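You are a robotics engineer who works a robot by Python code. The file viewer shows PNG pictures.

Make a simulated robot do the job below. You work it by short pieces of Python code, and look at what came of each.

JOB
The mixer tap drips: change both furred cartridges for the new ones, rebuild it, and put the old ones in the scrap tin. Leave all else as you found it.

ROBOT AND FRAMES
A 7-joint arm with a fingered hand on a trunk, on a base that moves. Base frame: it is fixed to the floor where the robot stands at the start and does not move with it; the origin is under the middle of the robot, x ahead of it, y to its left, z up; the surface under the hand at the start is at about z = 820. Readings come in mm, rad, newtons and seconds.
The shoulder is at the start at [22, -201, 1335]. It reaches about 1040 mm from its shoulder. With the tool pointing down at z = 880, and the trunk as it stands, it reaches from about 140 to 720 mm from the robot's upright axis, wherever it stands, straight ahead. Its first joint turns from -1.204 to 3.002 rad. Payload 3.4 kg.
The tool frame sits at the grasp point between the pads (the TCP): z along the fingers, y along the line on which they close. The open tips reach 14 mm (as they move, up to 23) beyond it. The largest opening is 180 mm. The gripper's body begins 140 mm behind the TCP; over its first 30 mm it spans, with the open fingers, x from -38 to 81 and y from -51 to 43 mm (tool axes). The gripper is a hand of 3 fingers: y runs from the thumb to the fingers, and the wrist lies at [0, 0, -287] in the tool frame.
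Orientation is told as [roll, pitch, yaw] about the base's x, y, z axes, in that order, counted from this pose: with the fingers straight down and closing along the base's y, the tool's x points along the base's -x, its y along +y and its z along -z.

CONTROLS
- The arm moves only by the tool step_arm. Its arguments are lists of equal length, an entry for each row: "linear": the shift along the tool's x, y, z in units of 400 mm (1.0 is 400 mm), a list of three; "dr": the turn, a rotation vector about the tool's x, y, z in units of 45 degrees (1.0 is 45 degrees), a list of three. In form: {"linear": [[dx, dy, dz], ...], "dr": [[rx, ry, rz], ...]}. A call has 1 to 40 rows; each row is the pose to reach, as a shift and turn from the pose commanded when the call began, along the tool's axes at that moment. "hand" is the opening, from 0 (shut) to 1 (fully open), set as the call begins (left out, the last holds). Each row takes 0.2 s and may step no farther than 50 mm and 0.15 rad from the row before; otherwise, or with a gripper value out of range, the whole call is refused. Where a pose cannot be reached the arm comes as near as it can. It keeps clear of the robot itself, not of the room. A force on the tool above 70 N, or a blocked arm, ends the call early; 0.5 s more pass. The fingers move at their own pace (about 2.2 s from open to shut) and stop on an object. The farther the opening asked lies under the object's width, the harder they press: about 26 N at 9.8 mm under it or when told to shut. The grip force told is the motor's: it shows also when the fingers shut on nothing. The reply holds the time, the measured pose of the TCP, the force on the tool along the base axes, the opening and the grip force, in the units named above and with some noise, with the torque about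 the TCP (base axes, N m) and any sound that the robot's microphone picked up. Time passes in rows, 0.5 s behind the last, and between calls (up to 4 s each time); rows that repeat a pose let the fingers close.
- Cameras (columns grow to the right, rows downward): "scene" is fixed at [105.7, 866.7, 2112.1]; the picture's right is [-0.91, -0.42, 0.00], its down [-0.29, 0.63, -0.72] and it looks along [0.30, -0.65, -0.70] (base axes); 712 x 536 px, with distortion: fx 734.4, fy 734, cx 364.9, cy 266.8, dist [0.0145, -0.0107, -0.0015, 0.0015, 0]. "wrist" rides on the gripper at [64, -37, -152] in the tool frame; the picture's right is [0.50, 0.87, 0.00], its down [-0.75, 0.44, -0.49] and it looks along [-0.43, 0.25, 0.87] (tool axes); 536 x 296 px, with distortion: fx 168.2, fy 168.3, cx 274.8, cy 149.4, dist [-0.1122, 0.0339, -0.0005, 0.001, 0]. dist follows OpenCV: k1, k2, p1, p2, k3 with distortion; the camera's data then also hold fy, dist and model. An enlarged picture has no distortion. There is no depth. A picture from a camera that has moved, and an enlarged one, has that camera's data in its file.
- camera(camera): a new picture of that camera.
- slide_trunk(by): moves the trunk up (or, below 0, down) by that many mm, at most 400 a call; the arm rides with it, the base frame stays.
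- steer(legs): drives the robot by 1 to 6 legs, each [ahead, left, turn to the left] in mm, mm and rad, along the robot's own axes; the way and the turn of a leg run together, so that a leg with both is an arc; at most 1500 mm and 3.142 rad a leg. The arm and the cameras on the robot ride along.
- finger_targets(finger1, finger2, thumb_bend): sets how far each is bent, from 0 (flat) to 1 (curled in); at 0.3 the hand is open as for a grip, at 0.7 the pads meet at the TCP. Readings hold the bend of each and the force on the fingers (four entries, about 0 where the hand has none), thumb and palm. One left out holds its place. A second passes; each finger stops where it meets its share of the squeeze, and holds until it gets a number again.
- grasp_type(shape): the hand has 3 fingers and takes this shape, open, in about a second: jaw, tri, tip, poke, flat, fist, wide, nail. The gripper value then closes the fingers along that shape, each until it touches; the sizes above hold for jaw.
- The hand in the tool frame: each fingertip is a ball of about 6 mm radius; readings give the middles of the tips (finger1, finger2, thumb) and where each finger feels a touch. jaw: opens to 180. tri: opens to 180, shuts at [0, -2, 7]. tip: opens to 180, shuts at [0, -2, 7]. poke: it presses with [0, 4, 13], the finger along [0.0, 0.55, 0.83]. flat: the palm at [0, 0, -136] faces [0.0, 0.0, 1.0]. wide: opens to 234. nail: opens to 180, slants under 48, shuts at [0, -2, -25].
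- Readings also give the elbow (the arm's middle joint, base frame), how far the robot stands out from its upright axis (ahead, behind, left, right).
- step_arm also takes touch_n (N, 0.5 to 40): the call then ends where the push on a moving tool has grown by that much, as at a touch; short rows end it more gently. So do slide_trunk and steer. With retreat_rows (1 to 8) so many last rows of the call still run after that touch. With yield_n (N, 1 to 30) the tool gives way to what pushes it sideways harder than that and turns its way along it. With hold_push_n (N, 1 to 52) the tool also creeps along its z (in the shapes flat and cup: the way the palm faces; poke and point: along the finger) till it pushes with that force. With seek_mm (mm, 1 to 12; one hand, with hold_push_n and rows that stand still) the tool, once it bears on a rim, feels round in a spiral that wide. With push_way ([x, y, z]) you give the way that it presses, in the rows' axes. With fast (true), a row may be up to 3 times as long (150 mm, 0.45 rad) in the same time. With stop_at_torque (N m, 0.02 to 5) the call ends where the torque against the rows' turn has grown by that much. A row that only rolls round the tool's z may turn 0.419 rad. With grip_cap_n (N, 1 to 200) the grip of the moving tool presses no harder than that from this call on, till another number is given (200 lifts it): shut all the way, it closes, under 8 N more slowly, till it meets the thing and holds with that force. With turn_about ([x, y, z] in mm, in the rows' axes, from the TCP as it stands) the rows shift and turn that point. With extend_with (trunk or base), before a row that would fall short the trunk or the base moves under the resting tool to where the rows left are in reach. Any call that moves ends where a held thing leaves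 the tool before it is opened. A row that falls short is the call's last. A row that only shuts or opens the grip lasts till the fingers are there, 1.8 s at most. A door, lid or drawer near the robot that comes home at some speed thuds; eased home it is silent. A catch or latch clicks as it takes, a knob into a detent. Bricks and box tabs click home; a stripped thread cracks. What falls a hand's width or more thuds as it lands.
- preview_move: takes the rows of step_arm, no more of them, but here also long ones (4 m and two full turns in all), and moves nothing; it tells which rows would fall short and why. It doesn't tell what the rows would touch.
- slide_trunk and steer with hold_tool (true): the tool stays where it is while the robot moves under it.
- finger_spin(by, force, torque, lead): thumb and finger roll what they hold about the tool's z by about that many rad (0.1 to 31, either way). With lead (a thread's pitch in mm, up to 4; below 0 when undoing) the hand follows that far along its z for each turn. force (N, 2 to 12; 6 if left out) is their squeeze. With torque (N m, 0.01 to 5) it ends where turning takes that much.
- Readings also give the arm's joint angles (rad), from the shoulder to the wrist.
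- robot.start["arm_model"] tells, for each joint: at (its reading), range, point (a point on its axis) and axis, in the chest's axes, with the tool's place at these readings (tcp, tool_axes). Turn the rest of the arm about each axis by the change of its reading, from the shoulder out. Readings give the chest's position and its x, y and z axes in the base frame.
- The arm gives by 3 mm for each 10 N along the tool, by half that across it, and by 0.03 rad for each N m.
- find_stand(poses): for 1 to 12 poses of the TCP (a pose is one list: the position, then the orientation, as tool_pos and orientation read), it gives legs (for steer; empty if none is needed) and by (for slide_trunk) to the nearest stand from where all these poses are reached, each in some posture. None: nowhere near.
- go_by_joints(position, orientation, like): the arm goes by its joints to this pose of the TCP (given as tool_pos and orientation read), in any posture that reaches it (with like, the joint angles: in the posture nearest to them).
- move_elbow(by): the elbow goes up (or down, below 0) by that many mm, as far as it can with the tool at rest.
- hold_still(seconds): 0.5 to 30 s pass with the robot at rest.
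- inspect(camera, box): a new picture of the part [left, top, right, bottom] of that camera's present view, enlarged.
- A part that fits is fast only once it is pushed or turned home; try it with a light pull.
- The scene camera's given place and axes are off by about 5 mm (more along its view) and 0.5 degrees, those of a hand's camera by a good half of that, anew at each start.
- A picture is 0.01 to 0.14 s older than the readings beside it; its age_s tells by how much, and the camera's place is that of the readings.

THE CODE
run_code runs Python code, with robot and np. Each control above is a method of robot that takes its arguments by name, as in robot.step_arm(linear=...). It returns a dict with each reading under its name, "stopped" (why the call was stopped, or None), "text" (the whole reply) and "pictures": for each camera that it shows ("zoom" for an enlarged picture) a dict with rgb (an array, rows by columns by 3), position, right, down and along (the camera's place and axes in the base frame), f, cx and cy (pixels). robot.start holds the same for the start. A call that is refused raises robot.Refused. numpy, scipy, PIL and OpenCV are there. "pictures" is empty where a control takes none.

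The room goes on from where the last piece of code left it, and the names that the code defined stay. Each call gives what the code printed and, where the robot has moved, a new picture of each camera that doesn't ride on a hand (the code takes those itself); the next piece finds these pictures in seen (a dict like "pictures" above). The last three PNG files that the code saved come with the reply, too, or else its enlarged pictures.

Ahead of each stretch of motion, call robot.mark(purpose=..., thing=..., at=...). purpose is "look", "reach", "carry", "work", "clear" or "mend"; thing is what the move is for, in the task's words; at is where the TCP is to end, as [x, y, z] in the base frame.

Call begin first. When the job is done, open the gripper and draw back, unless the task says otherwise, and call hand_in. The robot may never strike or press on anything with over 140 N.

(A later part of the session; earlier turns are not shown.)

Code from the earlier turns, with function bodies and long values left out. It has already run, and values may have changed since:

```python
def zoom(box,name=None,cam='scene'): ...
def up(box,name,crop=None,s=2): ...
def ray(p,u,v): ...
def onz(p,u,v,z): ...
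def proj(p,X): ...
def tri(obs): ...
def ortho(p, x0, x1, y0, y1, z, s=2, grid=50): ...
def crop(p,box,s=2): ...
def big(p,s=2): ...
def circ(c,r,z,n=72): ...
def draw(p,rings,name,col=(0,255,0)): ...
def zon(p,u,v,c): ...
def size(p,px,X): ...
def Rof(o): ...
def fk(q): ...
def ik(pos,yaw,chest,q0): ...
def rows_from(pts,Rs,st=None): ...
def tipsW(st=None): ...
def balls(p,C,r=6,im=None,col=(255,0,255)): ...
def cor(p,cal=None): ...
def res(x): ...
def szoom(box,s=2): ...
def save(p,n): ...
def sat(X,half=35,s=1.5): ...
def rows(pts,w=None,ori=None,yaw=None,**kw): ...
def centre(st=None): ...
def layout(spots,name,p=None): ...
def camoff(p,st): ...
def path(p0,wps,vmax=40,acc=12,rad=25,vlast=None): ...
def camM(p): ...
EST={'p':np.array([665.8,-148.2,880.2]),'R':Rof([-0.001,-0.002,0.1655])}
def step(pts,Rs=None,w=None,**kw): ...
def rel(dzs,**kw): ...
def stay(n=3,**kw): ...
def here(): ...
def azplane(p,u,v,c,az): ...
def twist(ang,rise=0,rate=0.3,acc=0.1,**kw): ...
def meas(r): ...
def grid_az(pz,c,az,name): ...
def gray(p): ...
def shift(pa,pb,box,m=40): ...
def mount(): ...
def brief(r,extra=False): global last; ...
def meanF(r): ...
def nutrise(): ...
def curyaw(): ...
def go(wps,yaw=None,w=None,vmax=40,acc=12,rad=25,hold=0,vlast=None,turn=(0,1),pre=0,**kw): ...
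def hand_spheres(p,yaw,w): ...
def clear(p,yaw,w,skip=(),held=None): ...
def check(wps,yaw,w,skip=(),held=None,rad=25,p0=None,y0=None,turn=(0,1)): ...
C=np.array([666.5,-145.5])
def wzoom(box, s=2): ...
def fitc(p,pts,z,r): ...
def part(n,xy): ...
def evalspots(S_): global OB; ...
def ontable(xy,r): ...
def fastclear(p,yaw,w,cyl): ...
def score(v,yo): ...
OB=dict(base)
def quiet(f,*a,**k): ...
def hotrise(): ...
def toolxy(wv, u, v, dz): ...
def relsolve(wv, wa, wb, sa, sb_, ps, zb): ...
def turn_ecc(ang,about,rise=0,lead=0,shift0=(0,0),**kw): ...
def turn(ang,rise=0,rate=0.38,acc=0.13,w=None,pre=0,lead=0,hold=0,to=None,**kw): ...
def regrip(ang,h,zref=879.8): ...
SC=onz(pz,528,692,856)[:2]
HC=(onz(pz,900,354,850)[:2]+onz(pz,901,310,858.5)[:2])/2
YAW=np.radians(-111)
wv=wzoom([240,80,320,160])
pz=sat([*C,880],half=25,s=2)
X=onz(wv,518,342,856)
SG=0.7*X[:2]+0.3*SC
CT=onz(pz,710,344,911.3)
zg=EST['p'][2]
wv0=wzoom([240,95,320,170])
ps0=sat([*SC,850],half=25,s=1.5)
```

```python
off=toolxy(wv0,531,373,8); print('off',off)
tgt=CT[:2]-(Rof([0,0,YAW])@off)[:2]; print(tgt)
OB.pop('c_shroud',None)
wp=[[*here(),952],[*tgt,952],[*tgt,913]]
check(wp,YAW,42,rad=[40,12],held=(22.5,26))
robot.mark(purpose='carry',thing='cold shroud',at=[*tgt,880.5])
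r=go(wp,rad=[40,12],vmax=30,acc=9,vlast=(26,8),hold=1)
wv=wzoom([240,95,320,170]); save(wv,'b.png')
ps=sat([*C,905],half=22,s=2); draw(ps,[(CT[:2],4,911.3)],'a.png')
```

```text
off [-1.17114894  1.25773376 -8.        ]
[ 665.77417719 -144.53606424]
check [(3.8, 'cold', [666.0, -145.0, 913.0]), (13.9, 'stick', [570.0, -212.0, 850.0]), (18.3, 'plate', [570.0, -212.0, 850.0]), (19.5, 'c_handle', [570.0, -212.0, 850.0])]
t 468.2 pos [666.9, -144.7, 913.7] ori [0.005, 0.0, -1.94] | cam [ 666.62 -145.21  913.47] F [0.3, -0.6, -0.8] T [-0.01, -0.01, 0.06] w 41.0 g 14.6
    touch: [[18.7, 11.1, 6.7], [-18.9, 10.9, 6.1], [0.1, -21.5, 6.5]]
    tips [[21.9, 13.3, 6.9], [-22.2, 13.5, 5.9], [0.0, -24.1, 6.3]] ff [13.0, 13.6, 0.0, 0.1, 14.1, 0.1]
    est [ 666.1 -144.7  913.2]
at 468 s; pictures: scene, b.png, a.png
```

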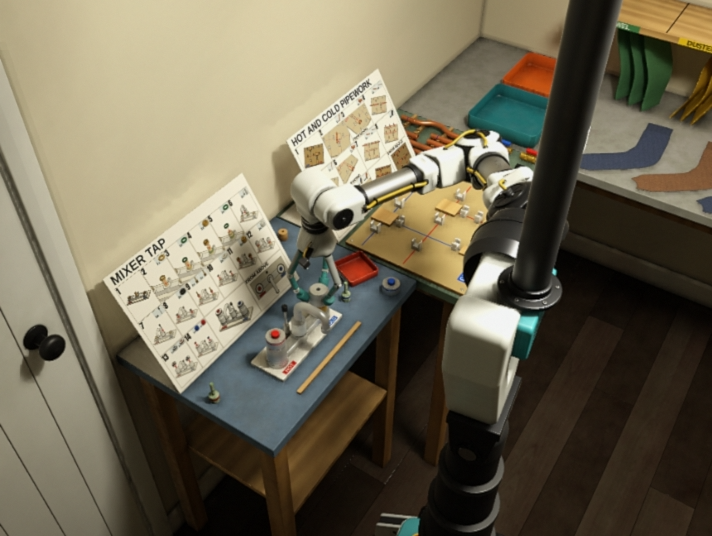

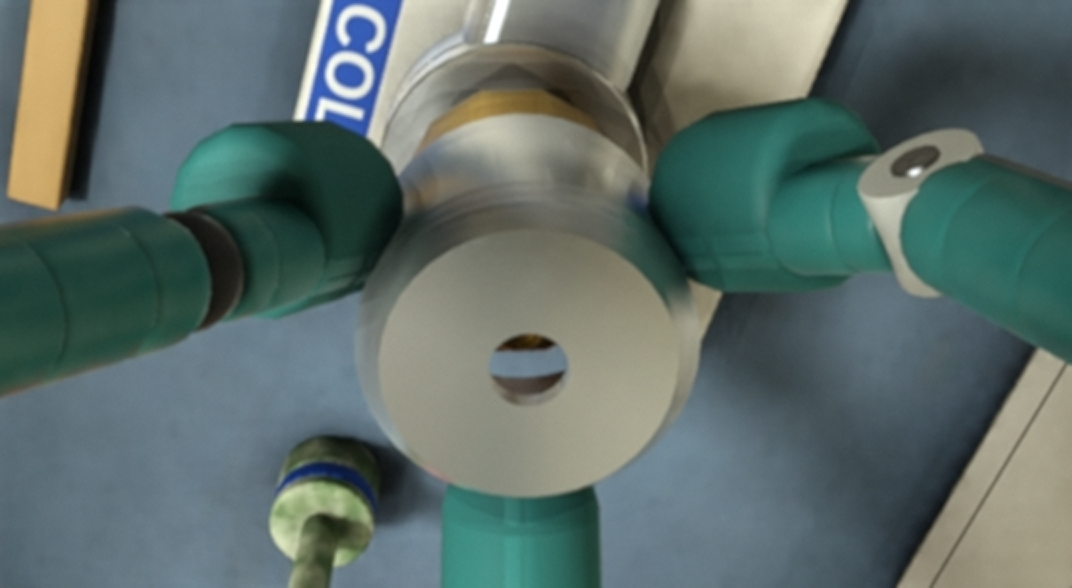

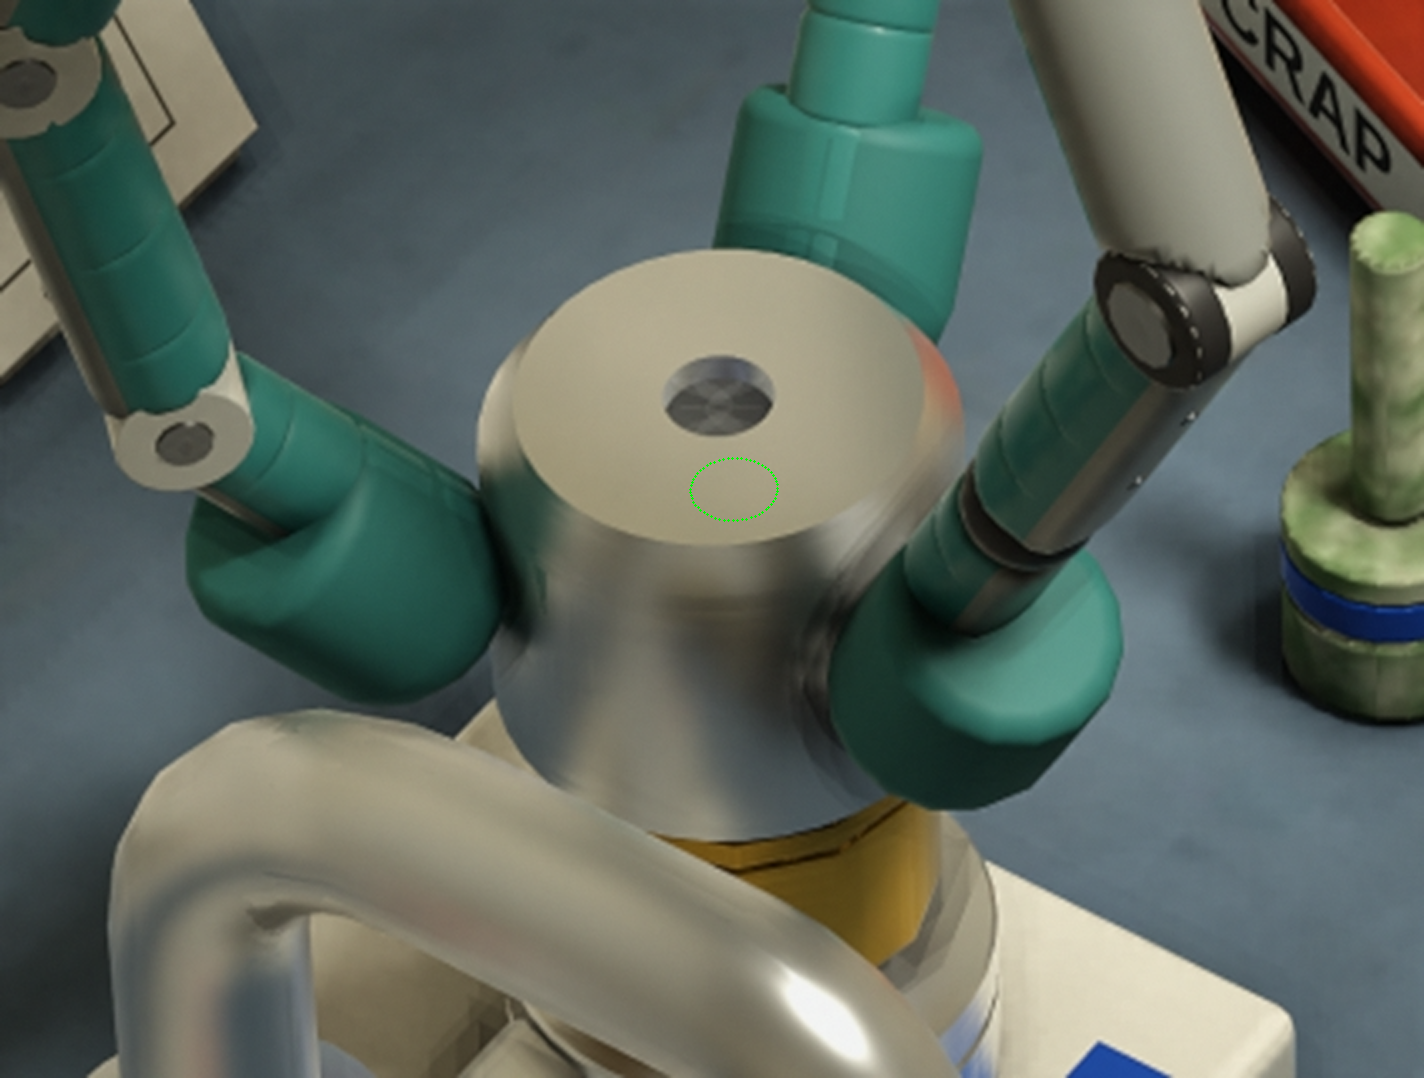

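```python
d=relsolve(wv,(528,369),(523,324),(719,395),CT,ps,911.3)
for zt in (921,922,923):
    print(zt,'scene',onz(ps,719,395,zt).round(1),'wrist',(onz(wv,528,369,zt)-onz(wv,523,324,911.3)+CT).round(1))
print(onz(ps0,546,383,856),onz(wv0,531,373,856),tri([(ps0,546,383),(wv0,531,373)]))
draw(wv,[(CT[:2],4,911.3),(C,24,853),(C,18,883)],'b.png')
```

```text
held [ 667.2 -146.   923.7] [0.4, 0.4] cam shift [ 0.5 -1.7  0. ] -> move [ -0.7  -0.1 -12.4]
921 scene [ 668.7 -148.   921. ] wrist [ 667.3 -147.7  921. ]
922 scene [ 668.2 -147.1  922. ] wrist [ 667.2 -147.2  922. ]
923 scene [ 667.7 -146.3  923. ] wrist [ 667.  -146.7  923. ]
[ 572.25867723 -213.78255056  856.        ] [ 570.82764027 -213.96946032  856.        ] (array([ 571.1, -212.5,  858. ]), [0.6, 0.6])
at 468 s; pictures: b.png
```

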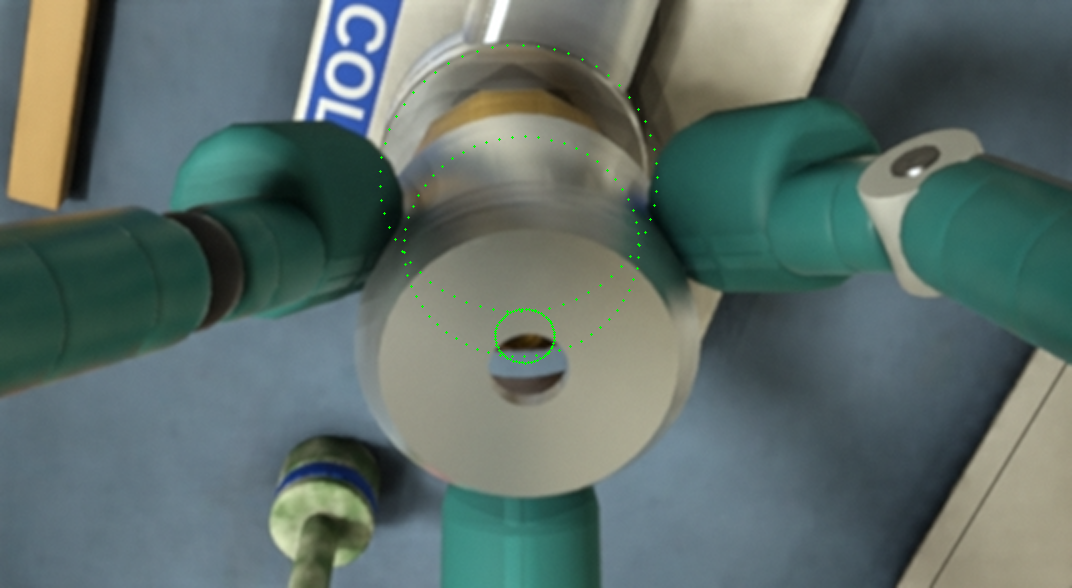

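```python
dd=np.array([-0.9,0.7])
zs=[1.2,3,5,7,9,11,14,18,22,26,29,31,32.5,33.5,34.5,35.5]
r=rel([[*dd,-z] for z in zs],touch_n=3)
wv=wzoom([240,95,320,170]); save(wv,'b.png')
ps=sat([*C,885],half=25,s=2); draw(ps,[(C,18.7,888.7)],'a.png')
```

```text
t 471.6 pos [665.1, -143.6, 879.7] ori [0.005, 0.002, -1.94] | cam [ 664.58 -144.09  879.16] F [0.3, 0.1, 0.6] T [0.0, 0.0, -0.03] w 41.0 g 15.2
    touch: [[19.5, 11.5, 5.6], [-19.2, 11.5, 6.3], [-0.2, -20.5, 5.3]]
    tips [[22.3, 13.3, 6.8], [-22.2, 13.5, 5.9], [0.0, -24.1, 6.3]] ff [13.3, 13.9, 0.0, 0.0, 14.6, 0.0]
    est [ 665.1 -143.9  878.3]
at 472 s; pictures: scene, b.png, a.png
```

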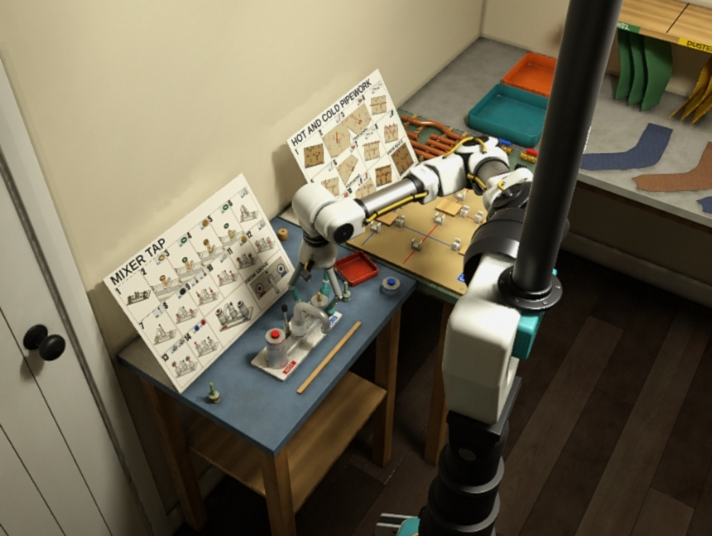

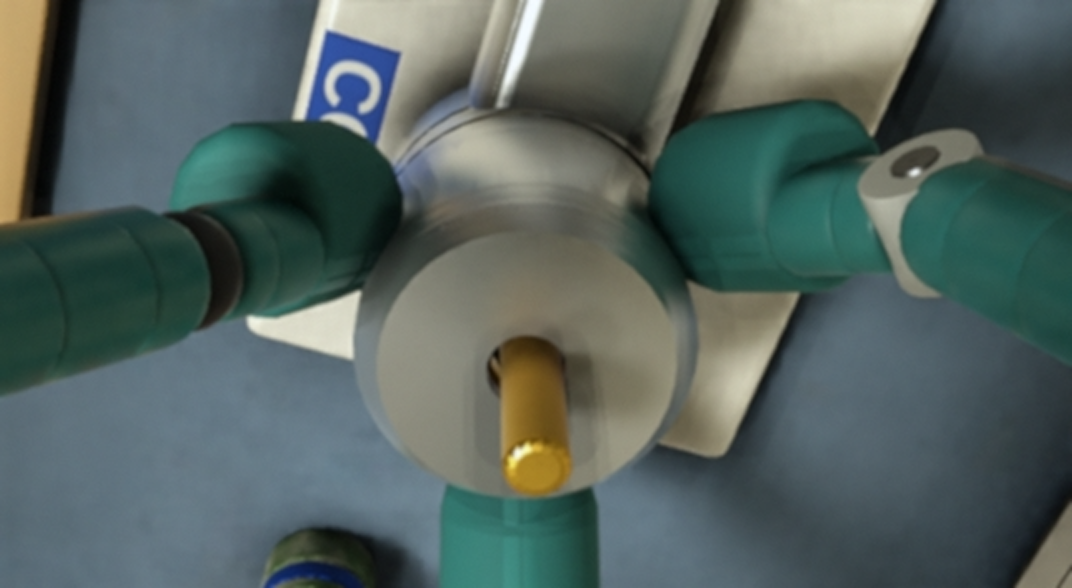

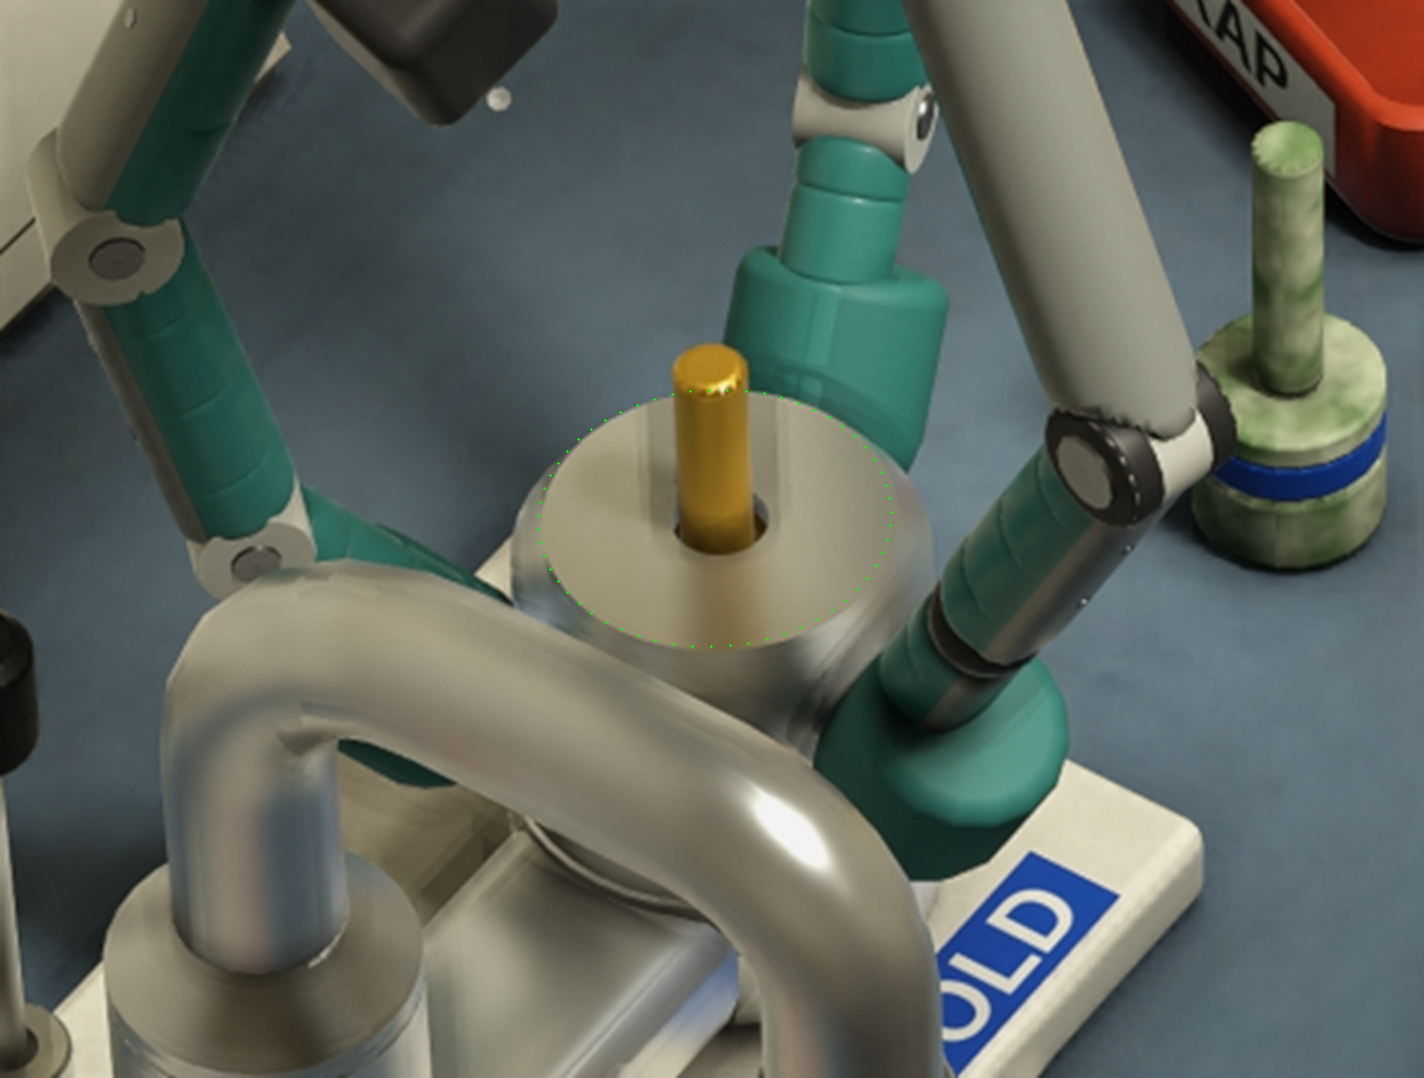

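```python
r=quiet(rel,[[0.6,0,-0.2]])
robot.mark(purpose='clear',thing='cold shroud',at=[*here(),879])
r=quiet(stay,2,w=56)
OB['cold']=[(*C,24,855),(*C,22.5,889),(*C,4,911.5)]
wp=[[*here(),938],[*HC,938],[*HC,845]]
check(wp,YAW,56,rad=[18,45],skip=('c_handle',))
robot.mark(purpose='reach',thing='cold handle',at=[*HC,845])
r=go(wp,rad=[18,45],vlast=(28,12),hold=1)
wv=wzoom([240,95,320,170]); draw(wv,[(HC,21,850),(HC,9,858.5)],'b.png')
pz=sat([*C,885],half=25,s=2); draw(pz,[(C,18.7,888.7)],'a.png')
```

```text
t 472.2 [666.2, -144.2, 878.7] yaw -1.94 F [-1.   0.4  3.8] Tz 0.0 w 41.2 g 15.5 []
  t 474.5 [666.8, -144.1, 877.5] yaw -1.94 F [-0.5  0.   0.7] Tz -0.02 w 54.9 g 0.0 []
check [(3.6, 'cold', [666.0, -144.0, 880.0]), (16.6, 'rod', [666.0, -144.0, 880.0]), (22.0, 'spoutbase', [666.0, -144.0, 880.0]), (30.9, 'tin', [552.0, -301.0, 846.0])]
t 478.4 pos [550.5, -301.4, 843.2] ori [0.0, 0.002, -1.94] | cam [ 550.78 -302.49  844.3 ] F [-0.6, -0.1, -0.4] T [0.02, -0.01, 0.02] w 54.6 g 0.1
    tips [[29.8, 17.7, 7.7], [-29.0, 16.7, 7.2], [-0.3, -34.2, 8.3]] ff [0.0, 0.0, 0.0, 0.1, 0.0, 0.0]
    est [ 551.8 -301.6  844.6]
at 478 s; pictures: scene, b.png, a.png
```

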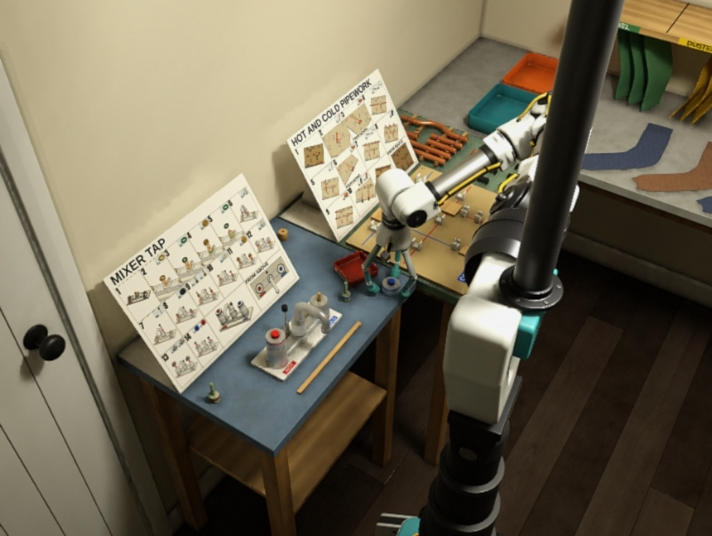

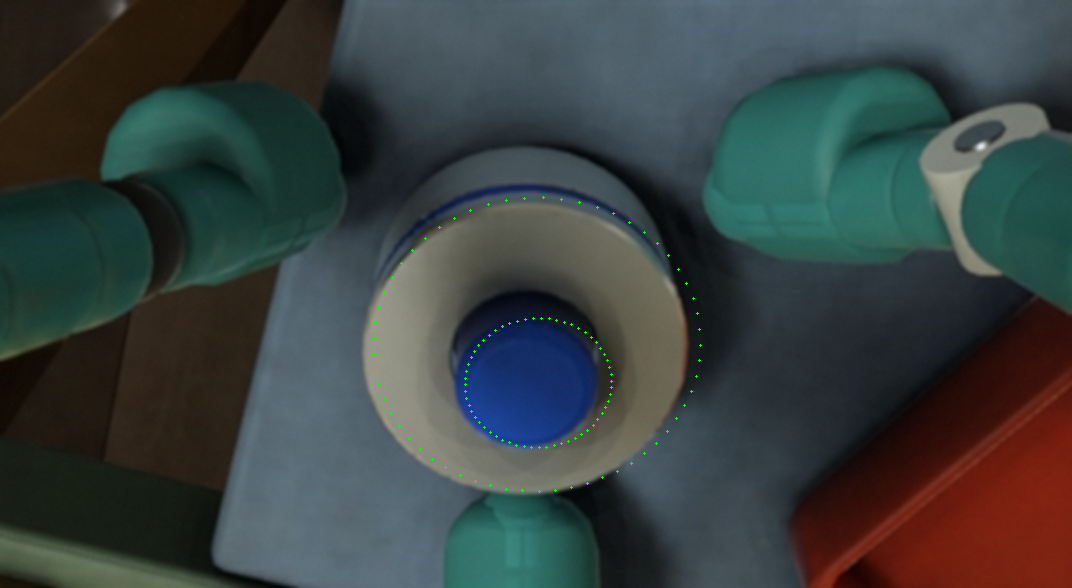

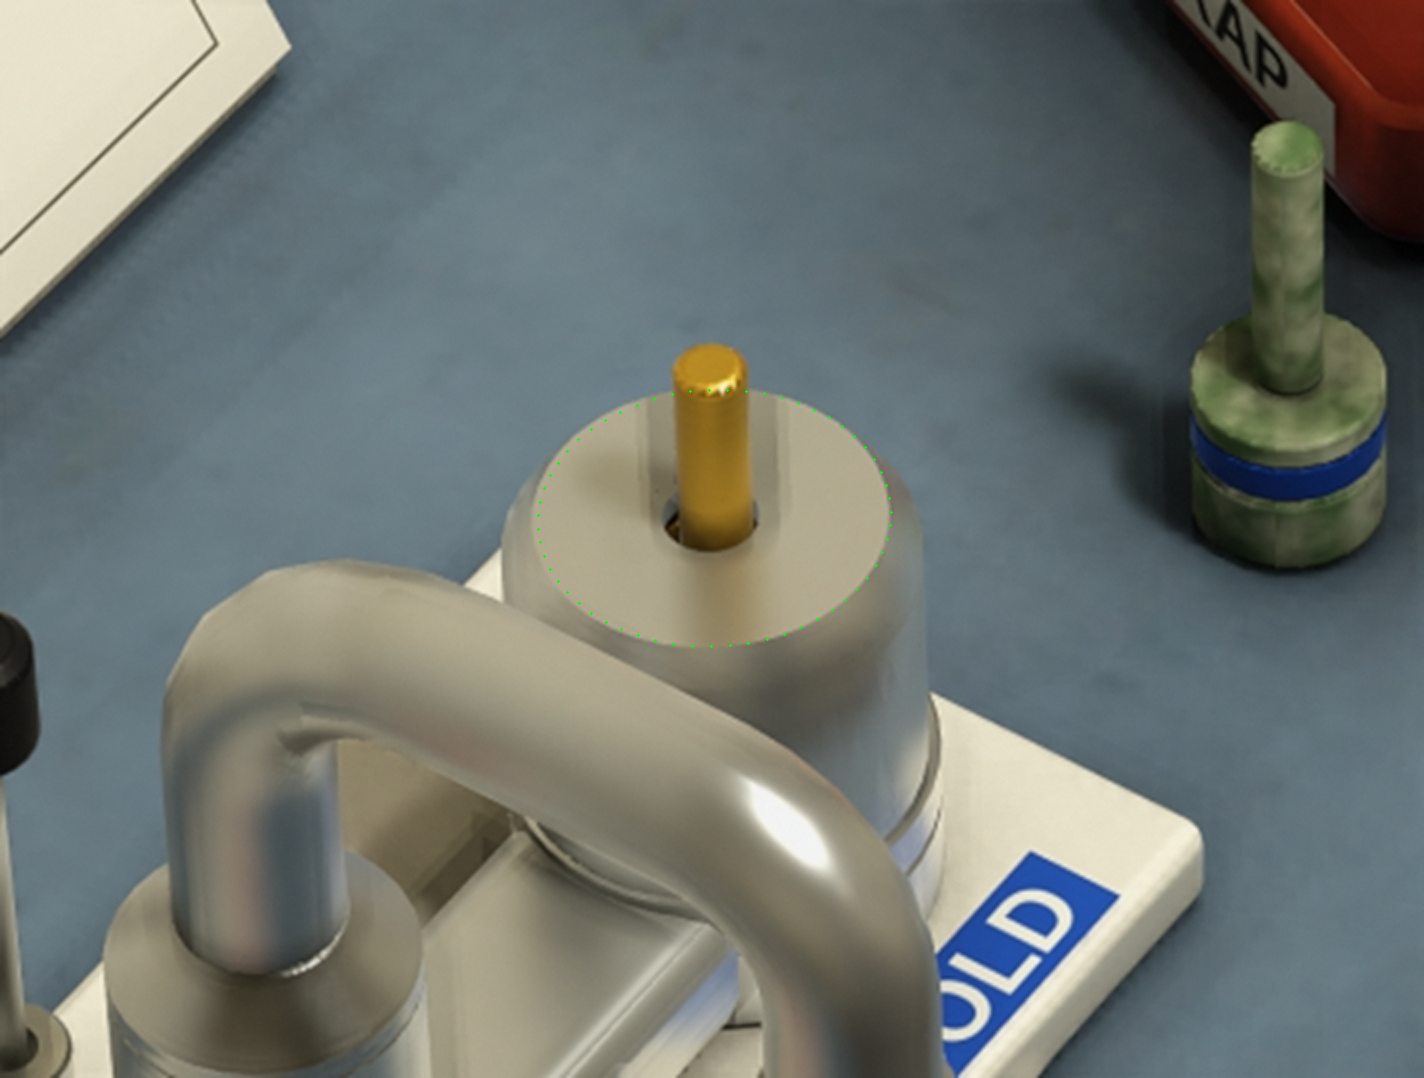

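```python
CT=onz(pz,710,367,911.3); print('stem',CT)
r=stay(3,w=0,grip_cap_n=24)
zg=EST['p'][2]; print(centre(),zg)
wv0=wzoom([240,95,320,170]); save(wv0,'b.png')
ps0=sat([*HC,850],half=25,s=1.5); save(ps0,'a.png')
```

```text
stem [ 666.40912045 -145.84649687  911.3       ]
t 479.9 pos [550.5, -301.2, 843.0] ori [0.0, 0.002, -1.94] | cam [ 550.79 -302.24  844.18] F [0.7, -0.2, 0.6] T [0.02, 0.02, 0.01] w 35.7 g 23.5
    mean force: [-0.23, 0.03, 0.12]
    touch: [[17.7, 11.8, 6.8], [-19.4, 13.3, 7.3], [0.4, -16.1, 6.2]]
    tips [[20.4, 12.6, 7.4], [-20.6, 14.3, 7.8], [0.8, -19.7, 6.0]] ff [23.0, 22.8, 0.1, 0.1, 24.8, 0.0]
    est [ 551.4 -301.7  844.2]
(array([ 553.3 , -302.83]), 33.9, 835.9) 844.222125
at 480 s; pictures: scene, b.png, a.png
```

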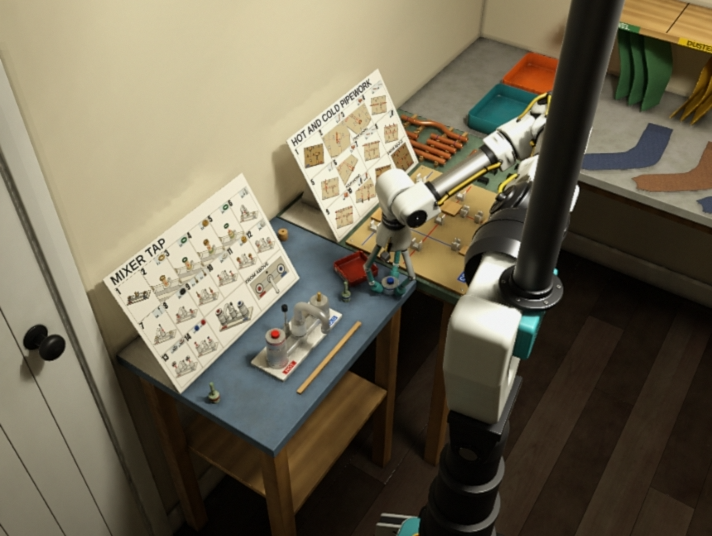

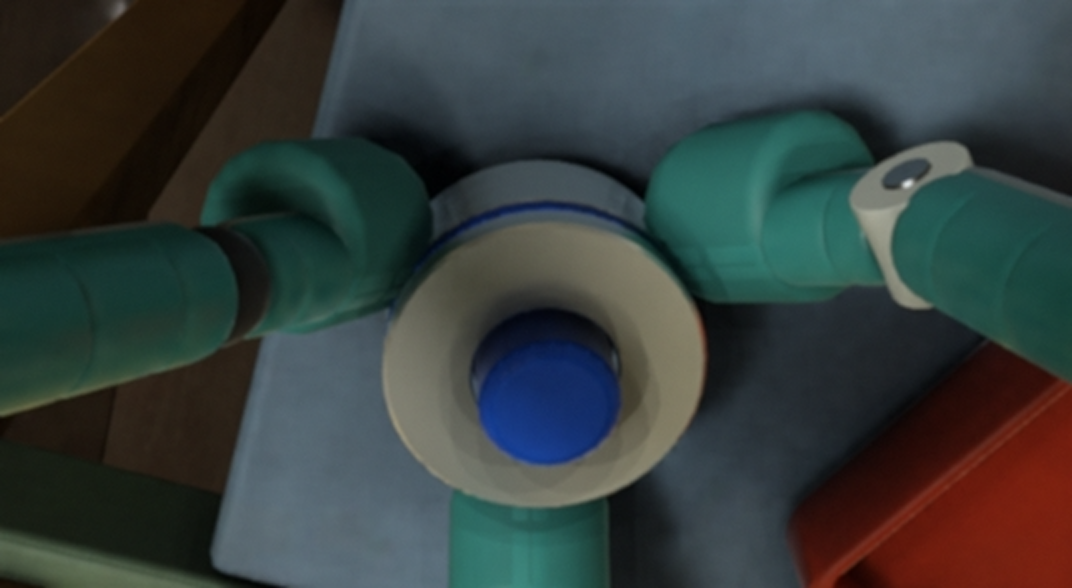

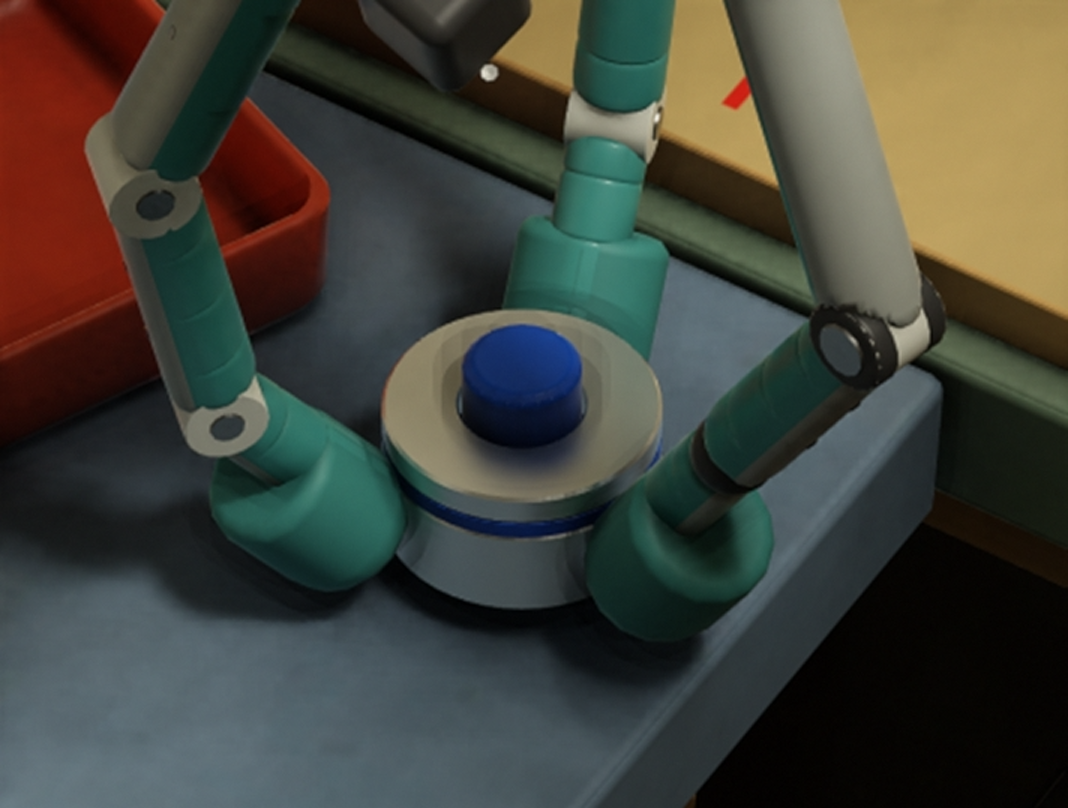

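```python
zt=wv0['tcp'][2]
off=(toolxy(wv0,549,402,858.5-zt)+toolxy(wv0,545,365,850-zt))/2; print('off',off,zt)
print(tri([(wv0,545,365),(ps0,522,405)]),onz(ps0,522,405,850),onz(wv0,545,365,850))
YAW=np.radians(6.7)
CT=np.array([666.45,-145.9,911.3])
tgt=CT[:2]-(Rof([0,0,YAW])@off)[:2]; print(tgt)
OB.pop('c_handle',None)
wp=[[*here(),950],[*tgt,950],[*tgt,937.5]]
check(wp,YAW,37,rad=[45,8],held=(21.5,22),turn=(0.15,0.7))
robot.mark(purpose='carry',thing='cold handle',at=[*tgt,913.5])
r=go(wp,rad=[45,8],vmax=34,acc=10,turn=(0.15,0.8),hold=1)
wv=wzoom([240,95,320,170]); save(wv,'b.png')
ps=sat([*C,915],half=25,s=2); draw(ps,[(CT[:2],21,EST['p'][2]+6)],'a.png')
```

```text
off [ -0.32460473   3.0884785  -10.3439375 ] 843.9060625
(array([ 553.8, -300.7,  853.2]), [0.7, 0.7]) [ 555.52717651 -303.26178051  850.        ] [ 553.59289057 -302.73467474  850.        ]
[ 666.48794717 -149.00525807]
check [(8.8, 'cold', [666.0, -149.0, 938.0]), (32.6, 'tin', [551.0, -302.0, 846.0]), (37.3, 'rod', [666.0, -149.0, 938.0]), (42.0, 'spout', [666.0, -149.0, 938.0])]
t 485.7 pos [667.0, -148.7, 936.9] ori [0.002, 0.001, 0.113] | cam [ 667.33 -148.73  936.9 ] F [-0.2, -0.1, -0.9] T [-0.01, -0.01, -0.01] w 35.3 g 23.8
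    touch: [[17.8, 10.4, 6.8], [-18.5, 12.2, 6.1], [-0.1, -17.5, 5.6]]
    tips [[20.4, 11.5, 6.7], [-20.5, 13.0, 7.0], [-0.7, -21.4, 5.8]] ff [24.0, 23.8, 0.0, 0.0, 22.7, 0.0]
    est [ 666.7 -148.9  937.3]
at 486 s; pictures: scene, b.png, a.png
```

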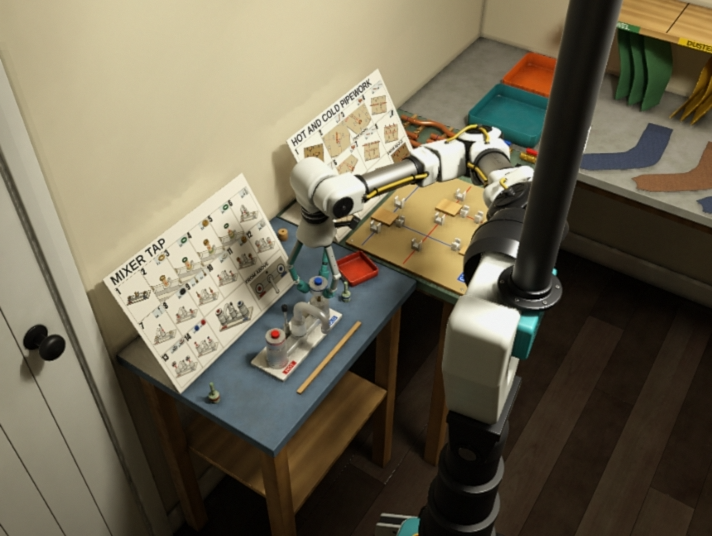

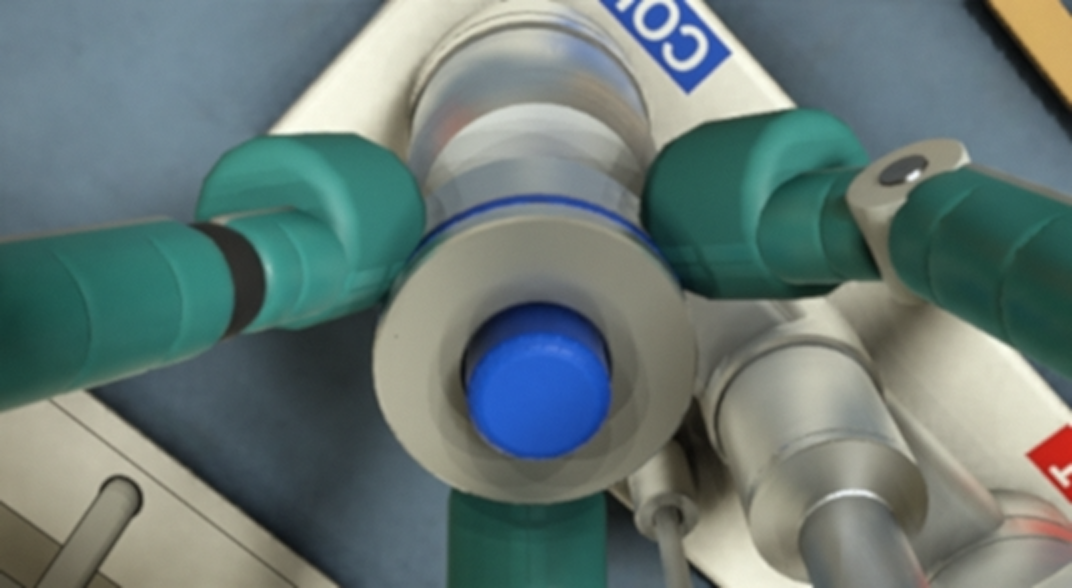

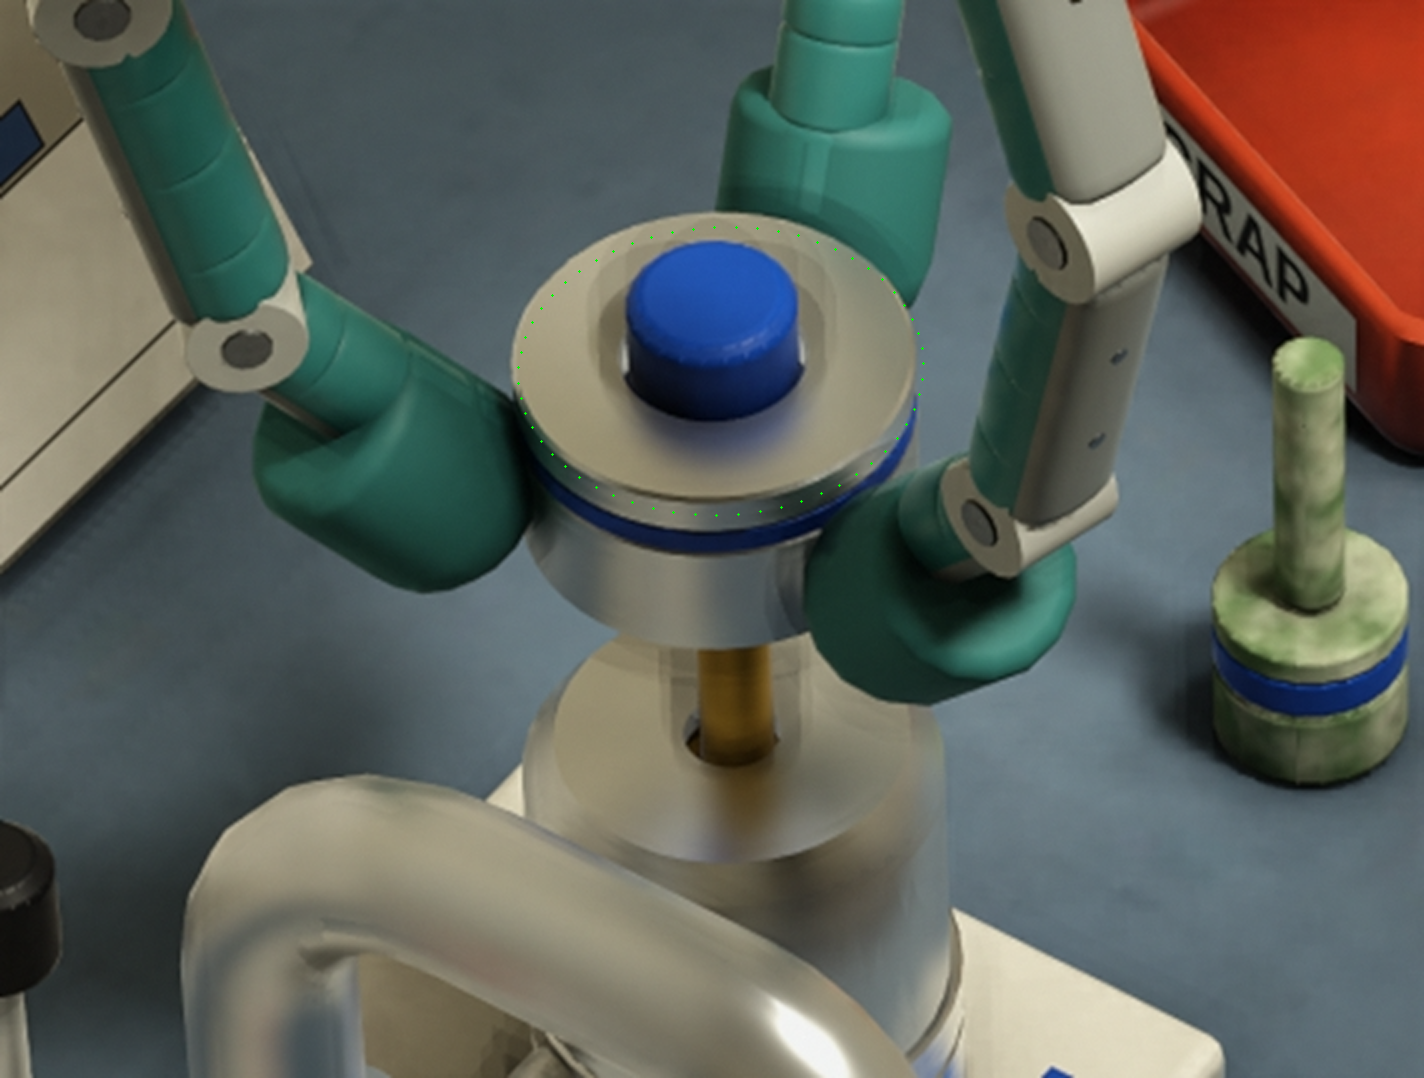

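```python
print(tri([(wv,539,396),(ps,712,304)]), tri([(wv,534,359),(ps,714,355)]))
zt=943.3
print('scene on z',onz(ps,714,355,zt),onz(ps,712,304,zt+8.5))
print('wrist on z',onz(wv,534,359,zt),onz(wv,539,396,zt+8.5))
SHC=onz(ps,732,734,888.7); print('shroud centre',SHC)
draw(wv,[(CT[:2],21,zt),(CT[:2],9,zt+8.5),(SHC[:2],18.7,888.7),(C,24,853)],'b.png')
print('table check (scene vs wrist on z=850):',onz(ps0,522,405,850),onz(wv0,545,365,850))
```

```text
(array([ 667.5, -146.8,  951.4]), [0.2, 0.2]) (array([ 667.6, -147.5,  942.9]), [0.6, 0.6])
scene on z [ 668.03247851 -147.36345478  943.3       ] [ 667.51611496 -146.52950729  951.8       ]
wrist on z [ 666.79637183 -147.74864879  943.3       ] [ 667.1856926  -146.94544391  951.8       ]
shroud centre [ 666.75471282 -145.03144493  888.7       ]
table check (scene vs wrist on z=850): [ 555.52717651 -303.26178051  850.        ] [ 553.59289057 -302.73467474  850.        ]
at 486 s; pictures: b.png
```

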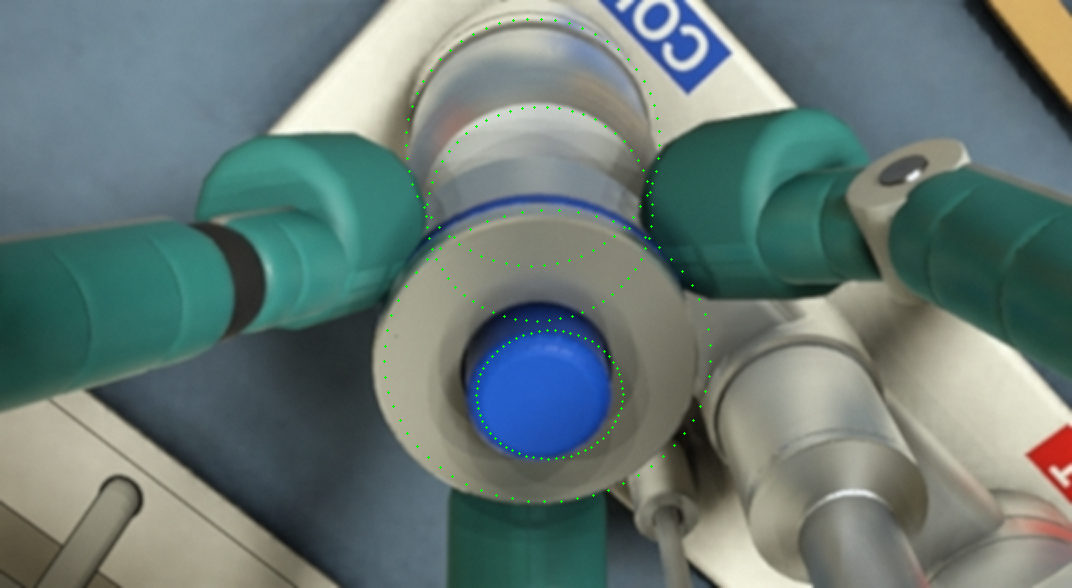

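```python
d=np.array([-1.05,1.15,0])
r=rel([d*f+[0,0,-z] for f,z in zip([0.7]+[1]*20,(0.8,2,3.5,5,6.5,8,9.5,11.5,13.5,15.5,17.5,19.5,21.5,23))],touch_n=5)
wv=wzoom([240,95,320,170]); save(wv,'b.png')
ps=sat([*C,915],half=25,s=2); draw(ps,[(CT[:2],21,919),(CT[:2],9,927.5)],'a.png')
```

```text
t 489.2 pos [666.4, -147.7, 915.1] ori [0.002, 0.001, 0.113] | cam [ 666.63 -148.64  914.47] F [-1.1, 0.6, 0.2] T [0.01, 0.02, -0.01] w 35.3 g 24.6
    touch: [[16.9, 11.0, 7.7], [-18.8, 12.5, 6.6], [-0.1, -17.5, 7.8]]
    tips [[19.7, 13.0, 6.9], [-20.5, 13.0, 7.0], [-0.2, -21.1, 6.8]] ff [24.5, 24.1, 0.1, 0.0, 22.4, 0.1]
    est [ 666.  -147.9  914.5]
at 489 s; pictures: scene, b.png, a.png
```

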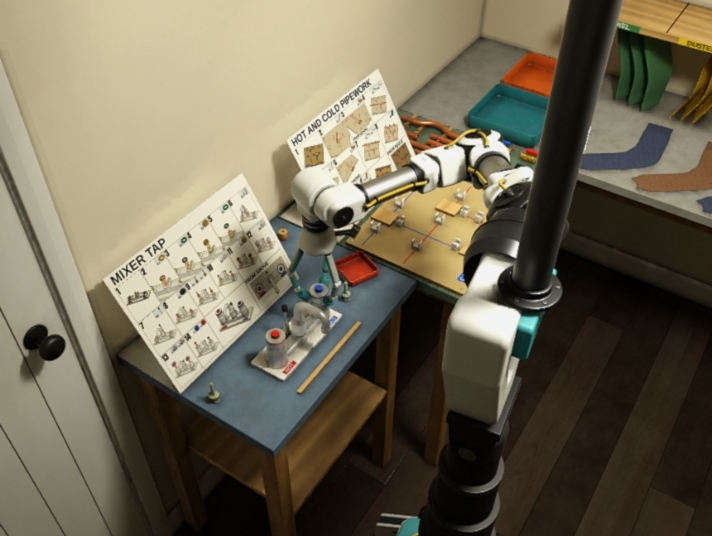

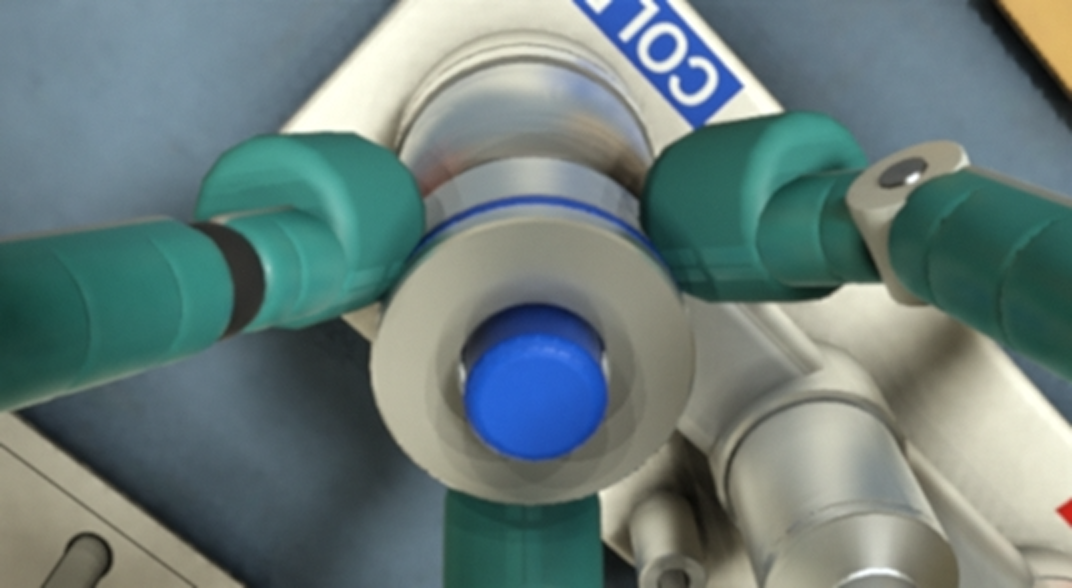

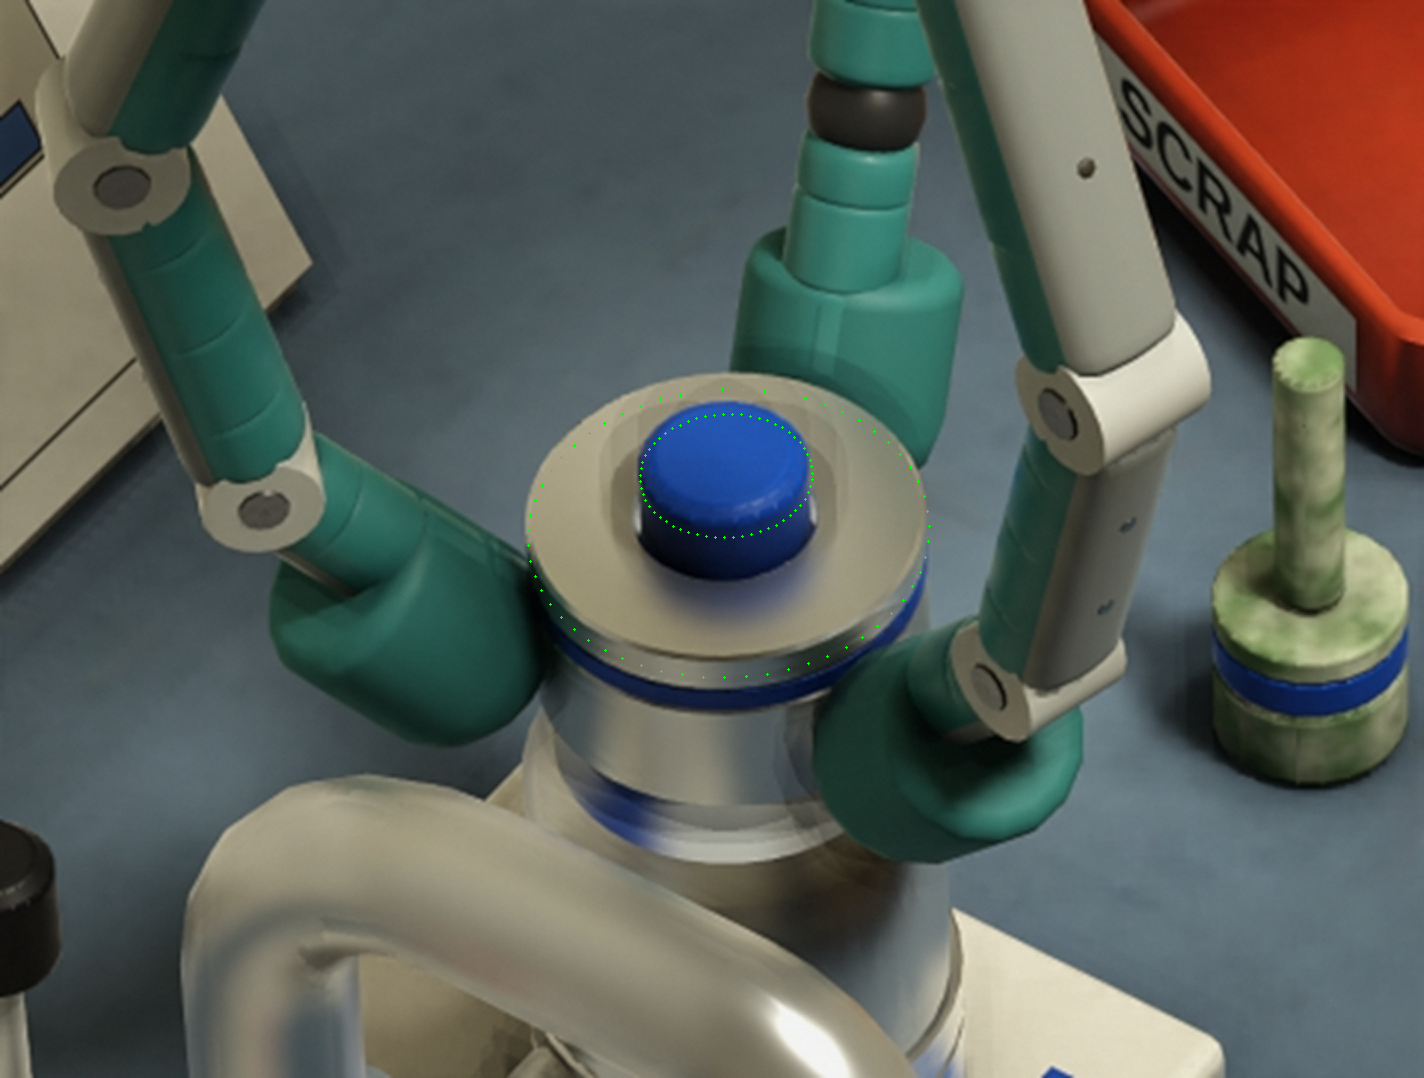

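```python
robot.mark(purpose='work',thing='cold handle',at=[666,-147.9,912])
r=rel([-1,-2,-3,-4,-5,-6,-7,-8,-9,-10,-10],touch_n=24)
ps=sat([*C,915],half=25,s=2); draw(ps,[(CT[:2],21,919),(CT[:2],9,927.5)],'a.png')
```

```text
t 491.6 pos [666.4, -146.3, 911.2] ori [0.001, -0.001, 0.114] | cam [ 664.99 -148.2   912.22] F [-4.4, 0.2, 16.0] T [0.0, 0.07, -0.01] w 35.8 g 23.9
    touch: [[18.1, 11.1, 6.9], [-17.6, 12.8, 5.9], [0.1, -18.1, 6.1]]
    heard: snap
    tips [[20.8, 12.2, 7.6], [-20.9, 12.8, 6.6], [-0.3, -21.5, 6.3]] ff [27.1, 24.8, 0.1, 0.0, 24.4, 0.0]
    est [ 666.1 -147.7  905.3]
at 492 s; pictures: scene, a.png
```

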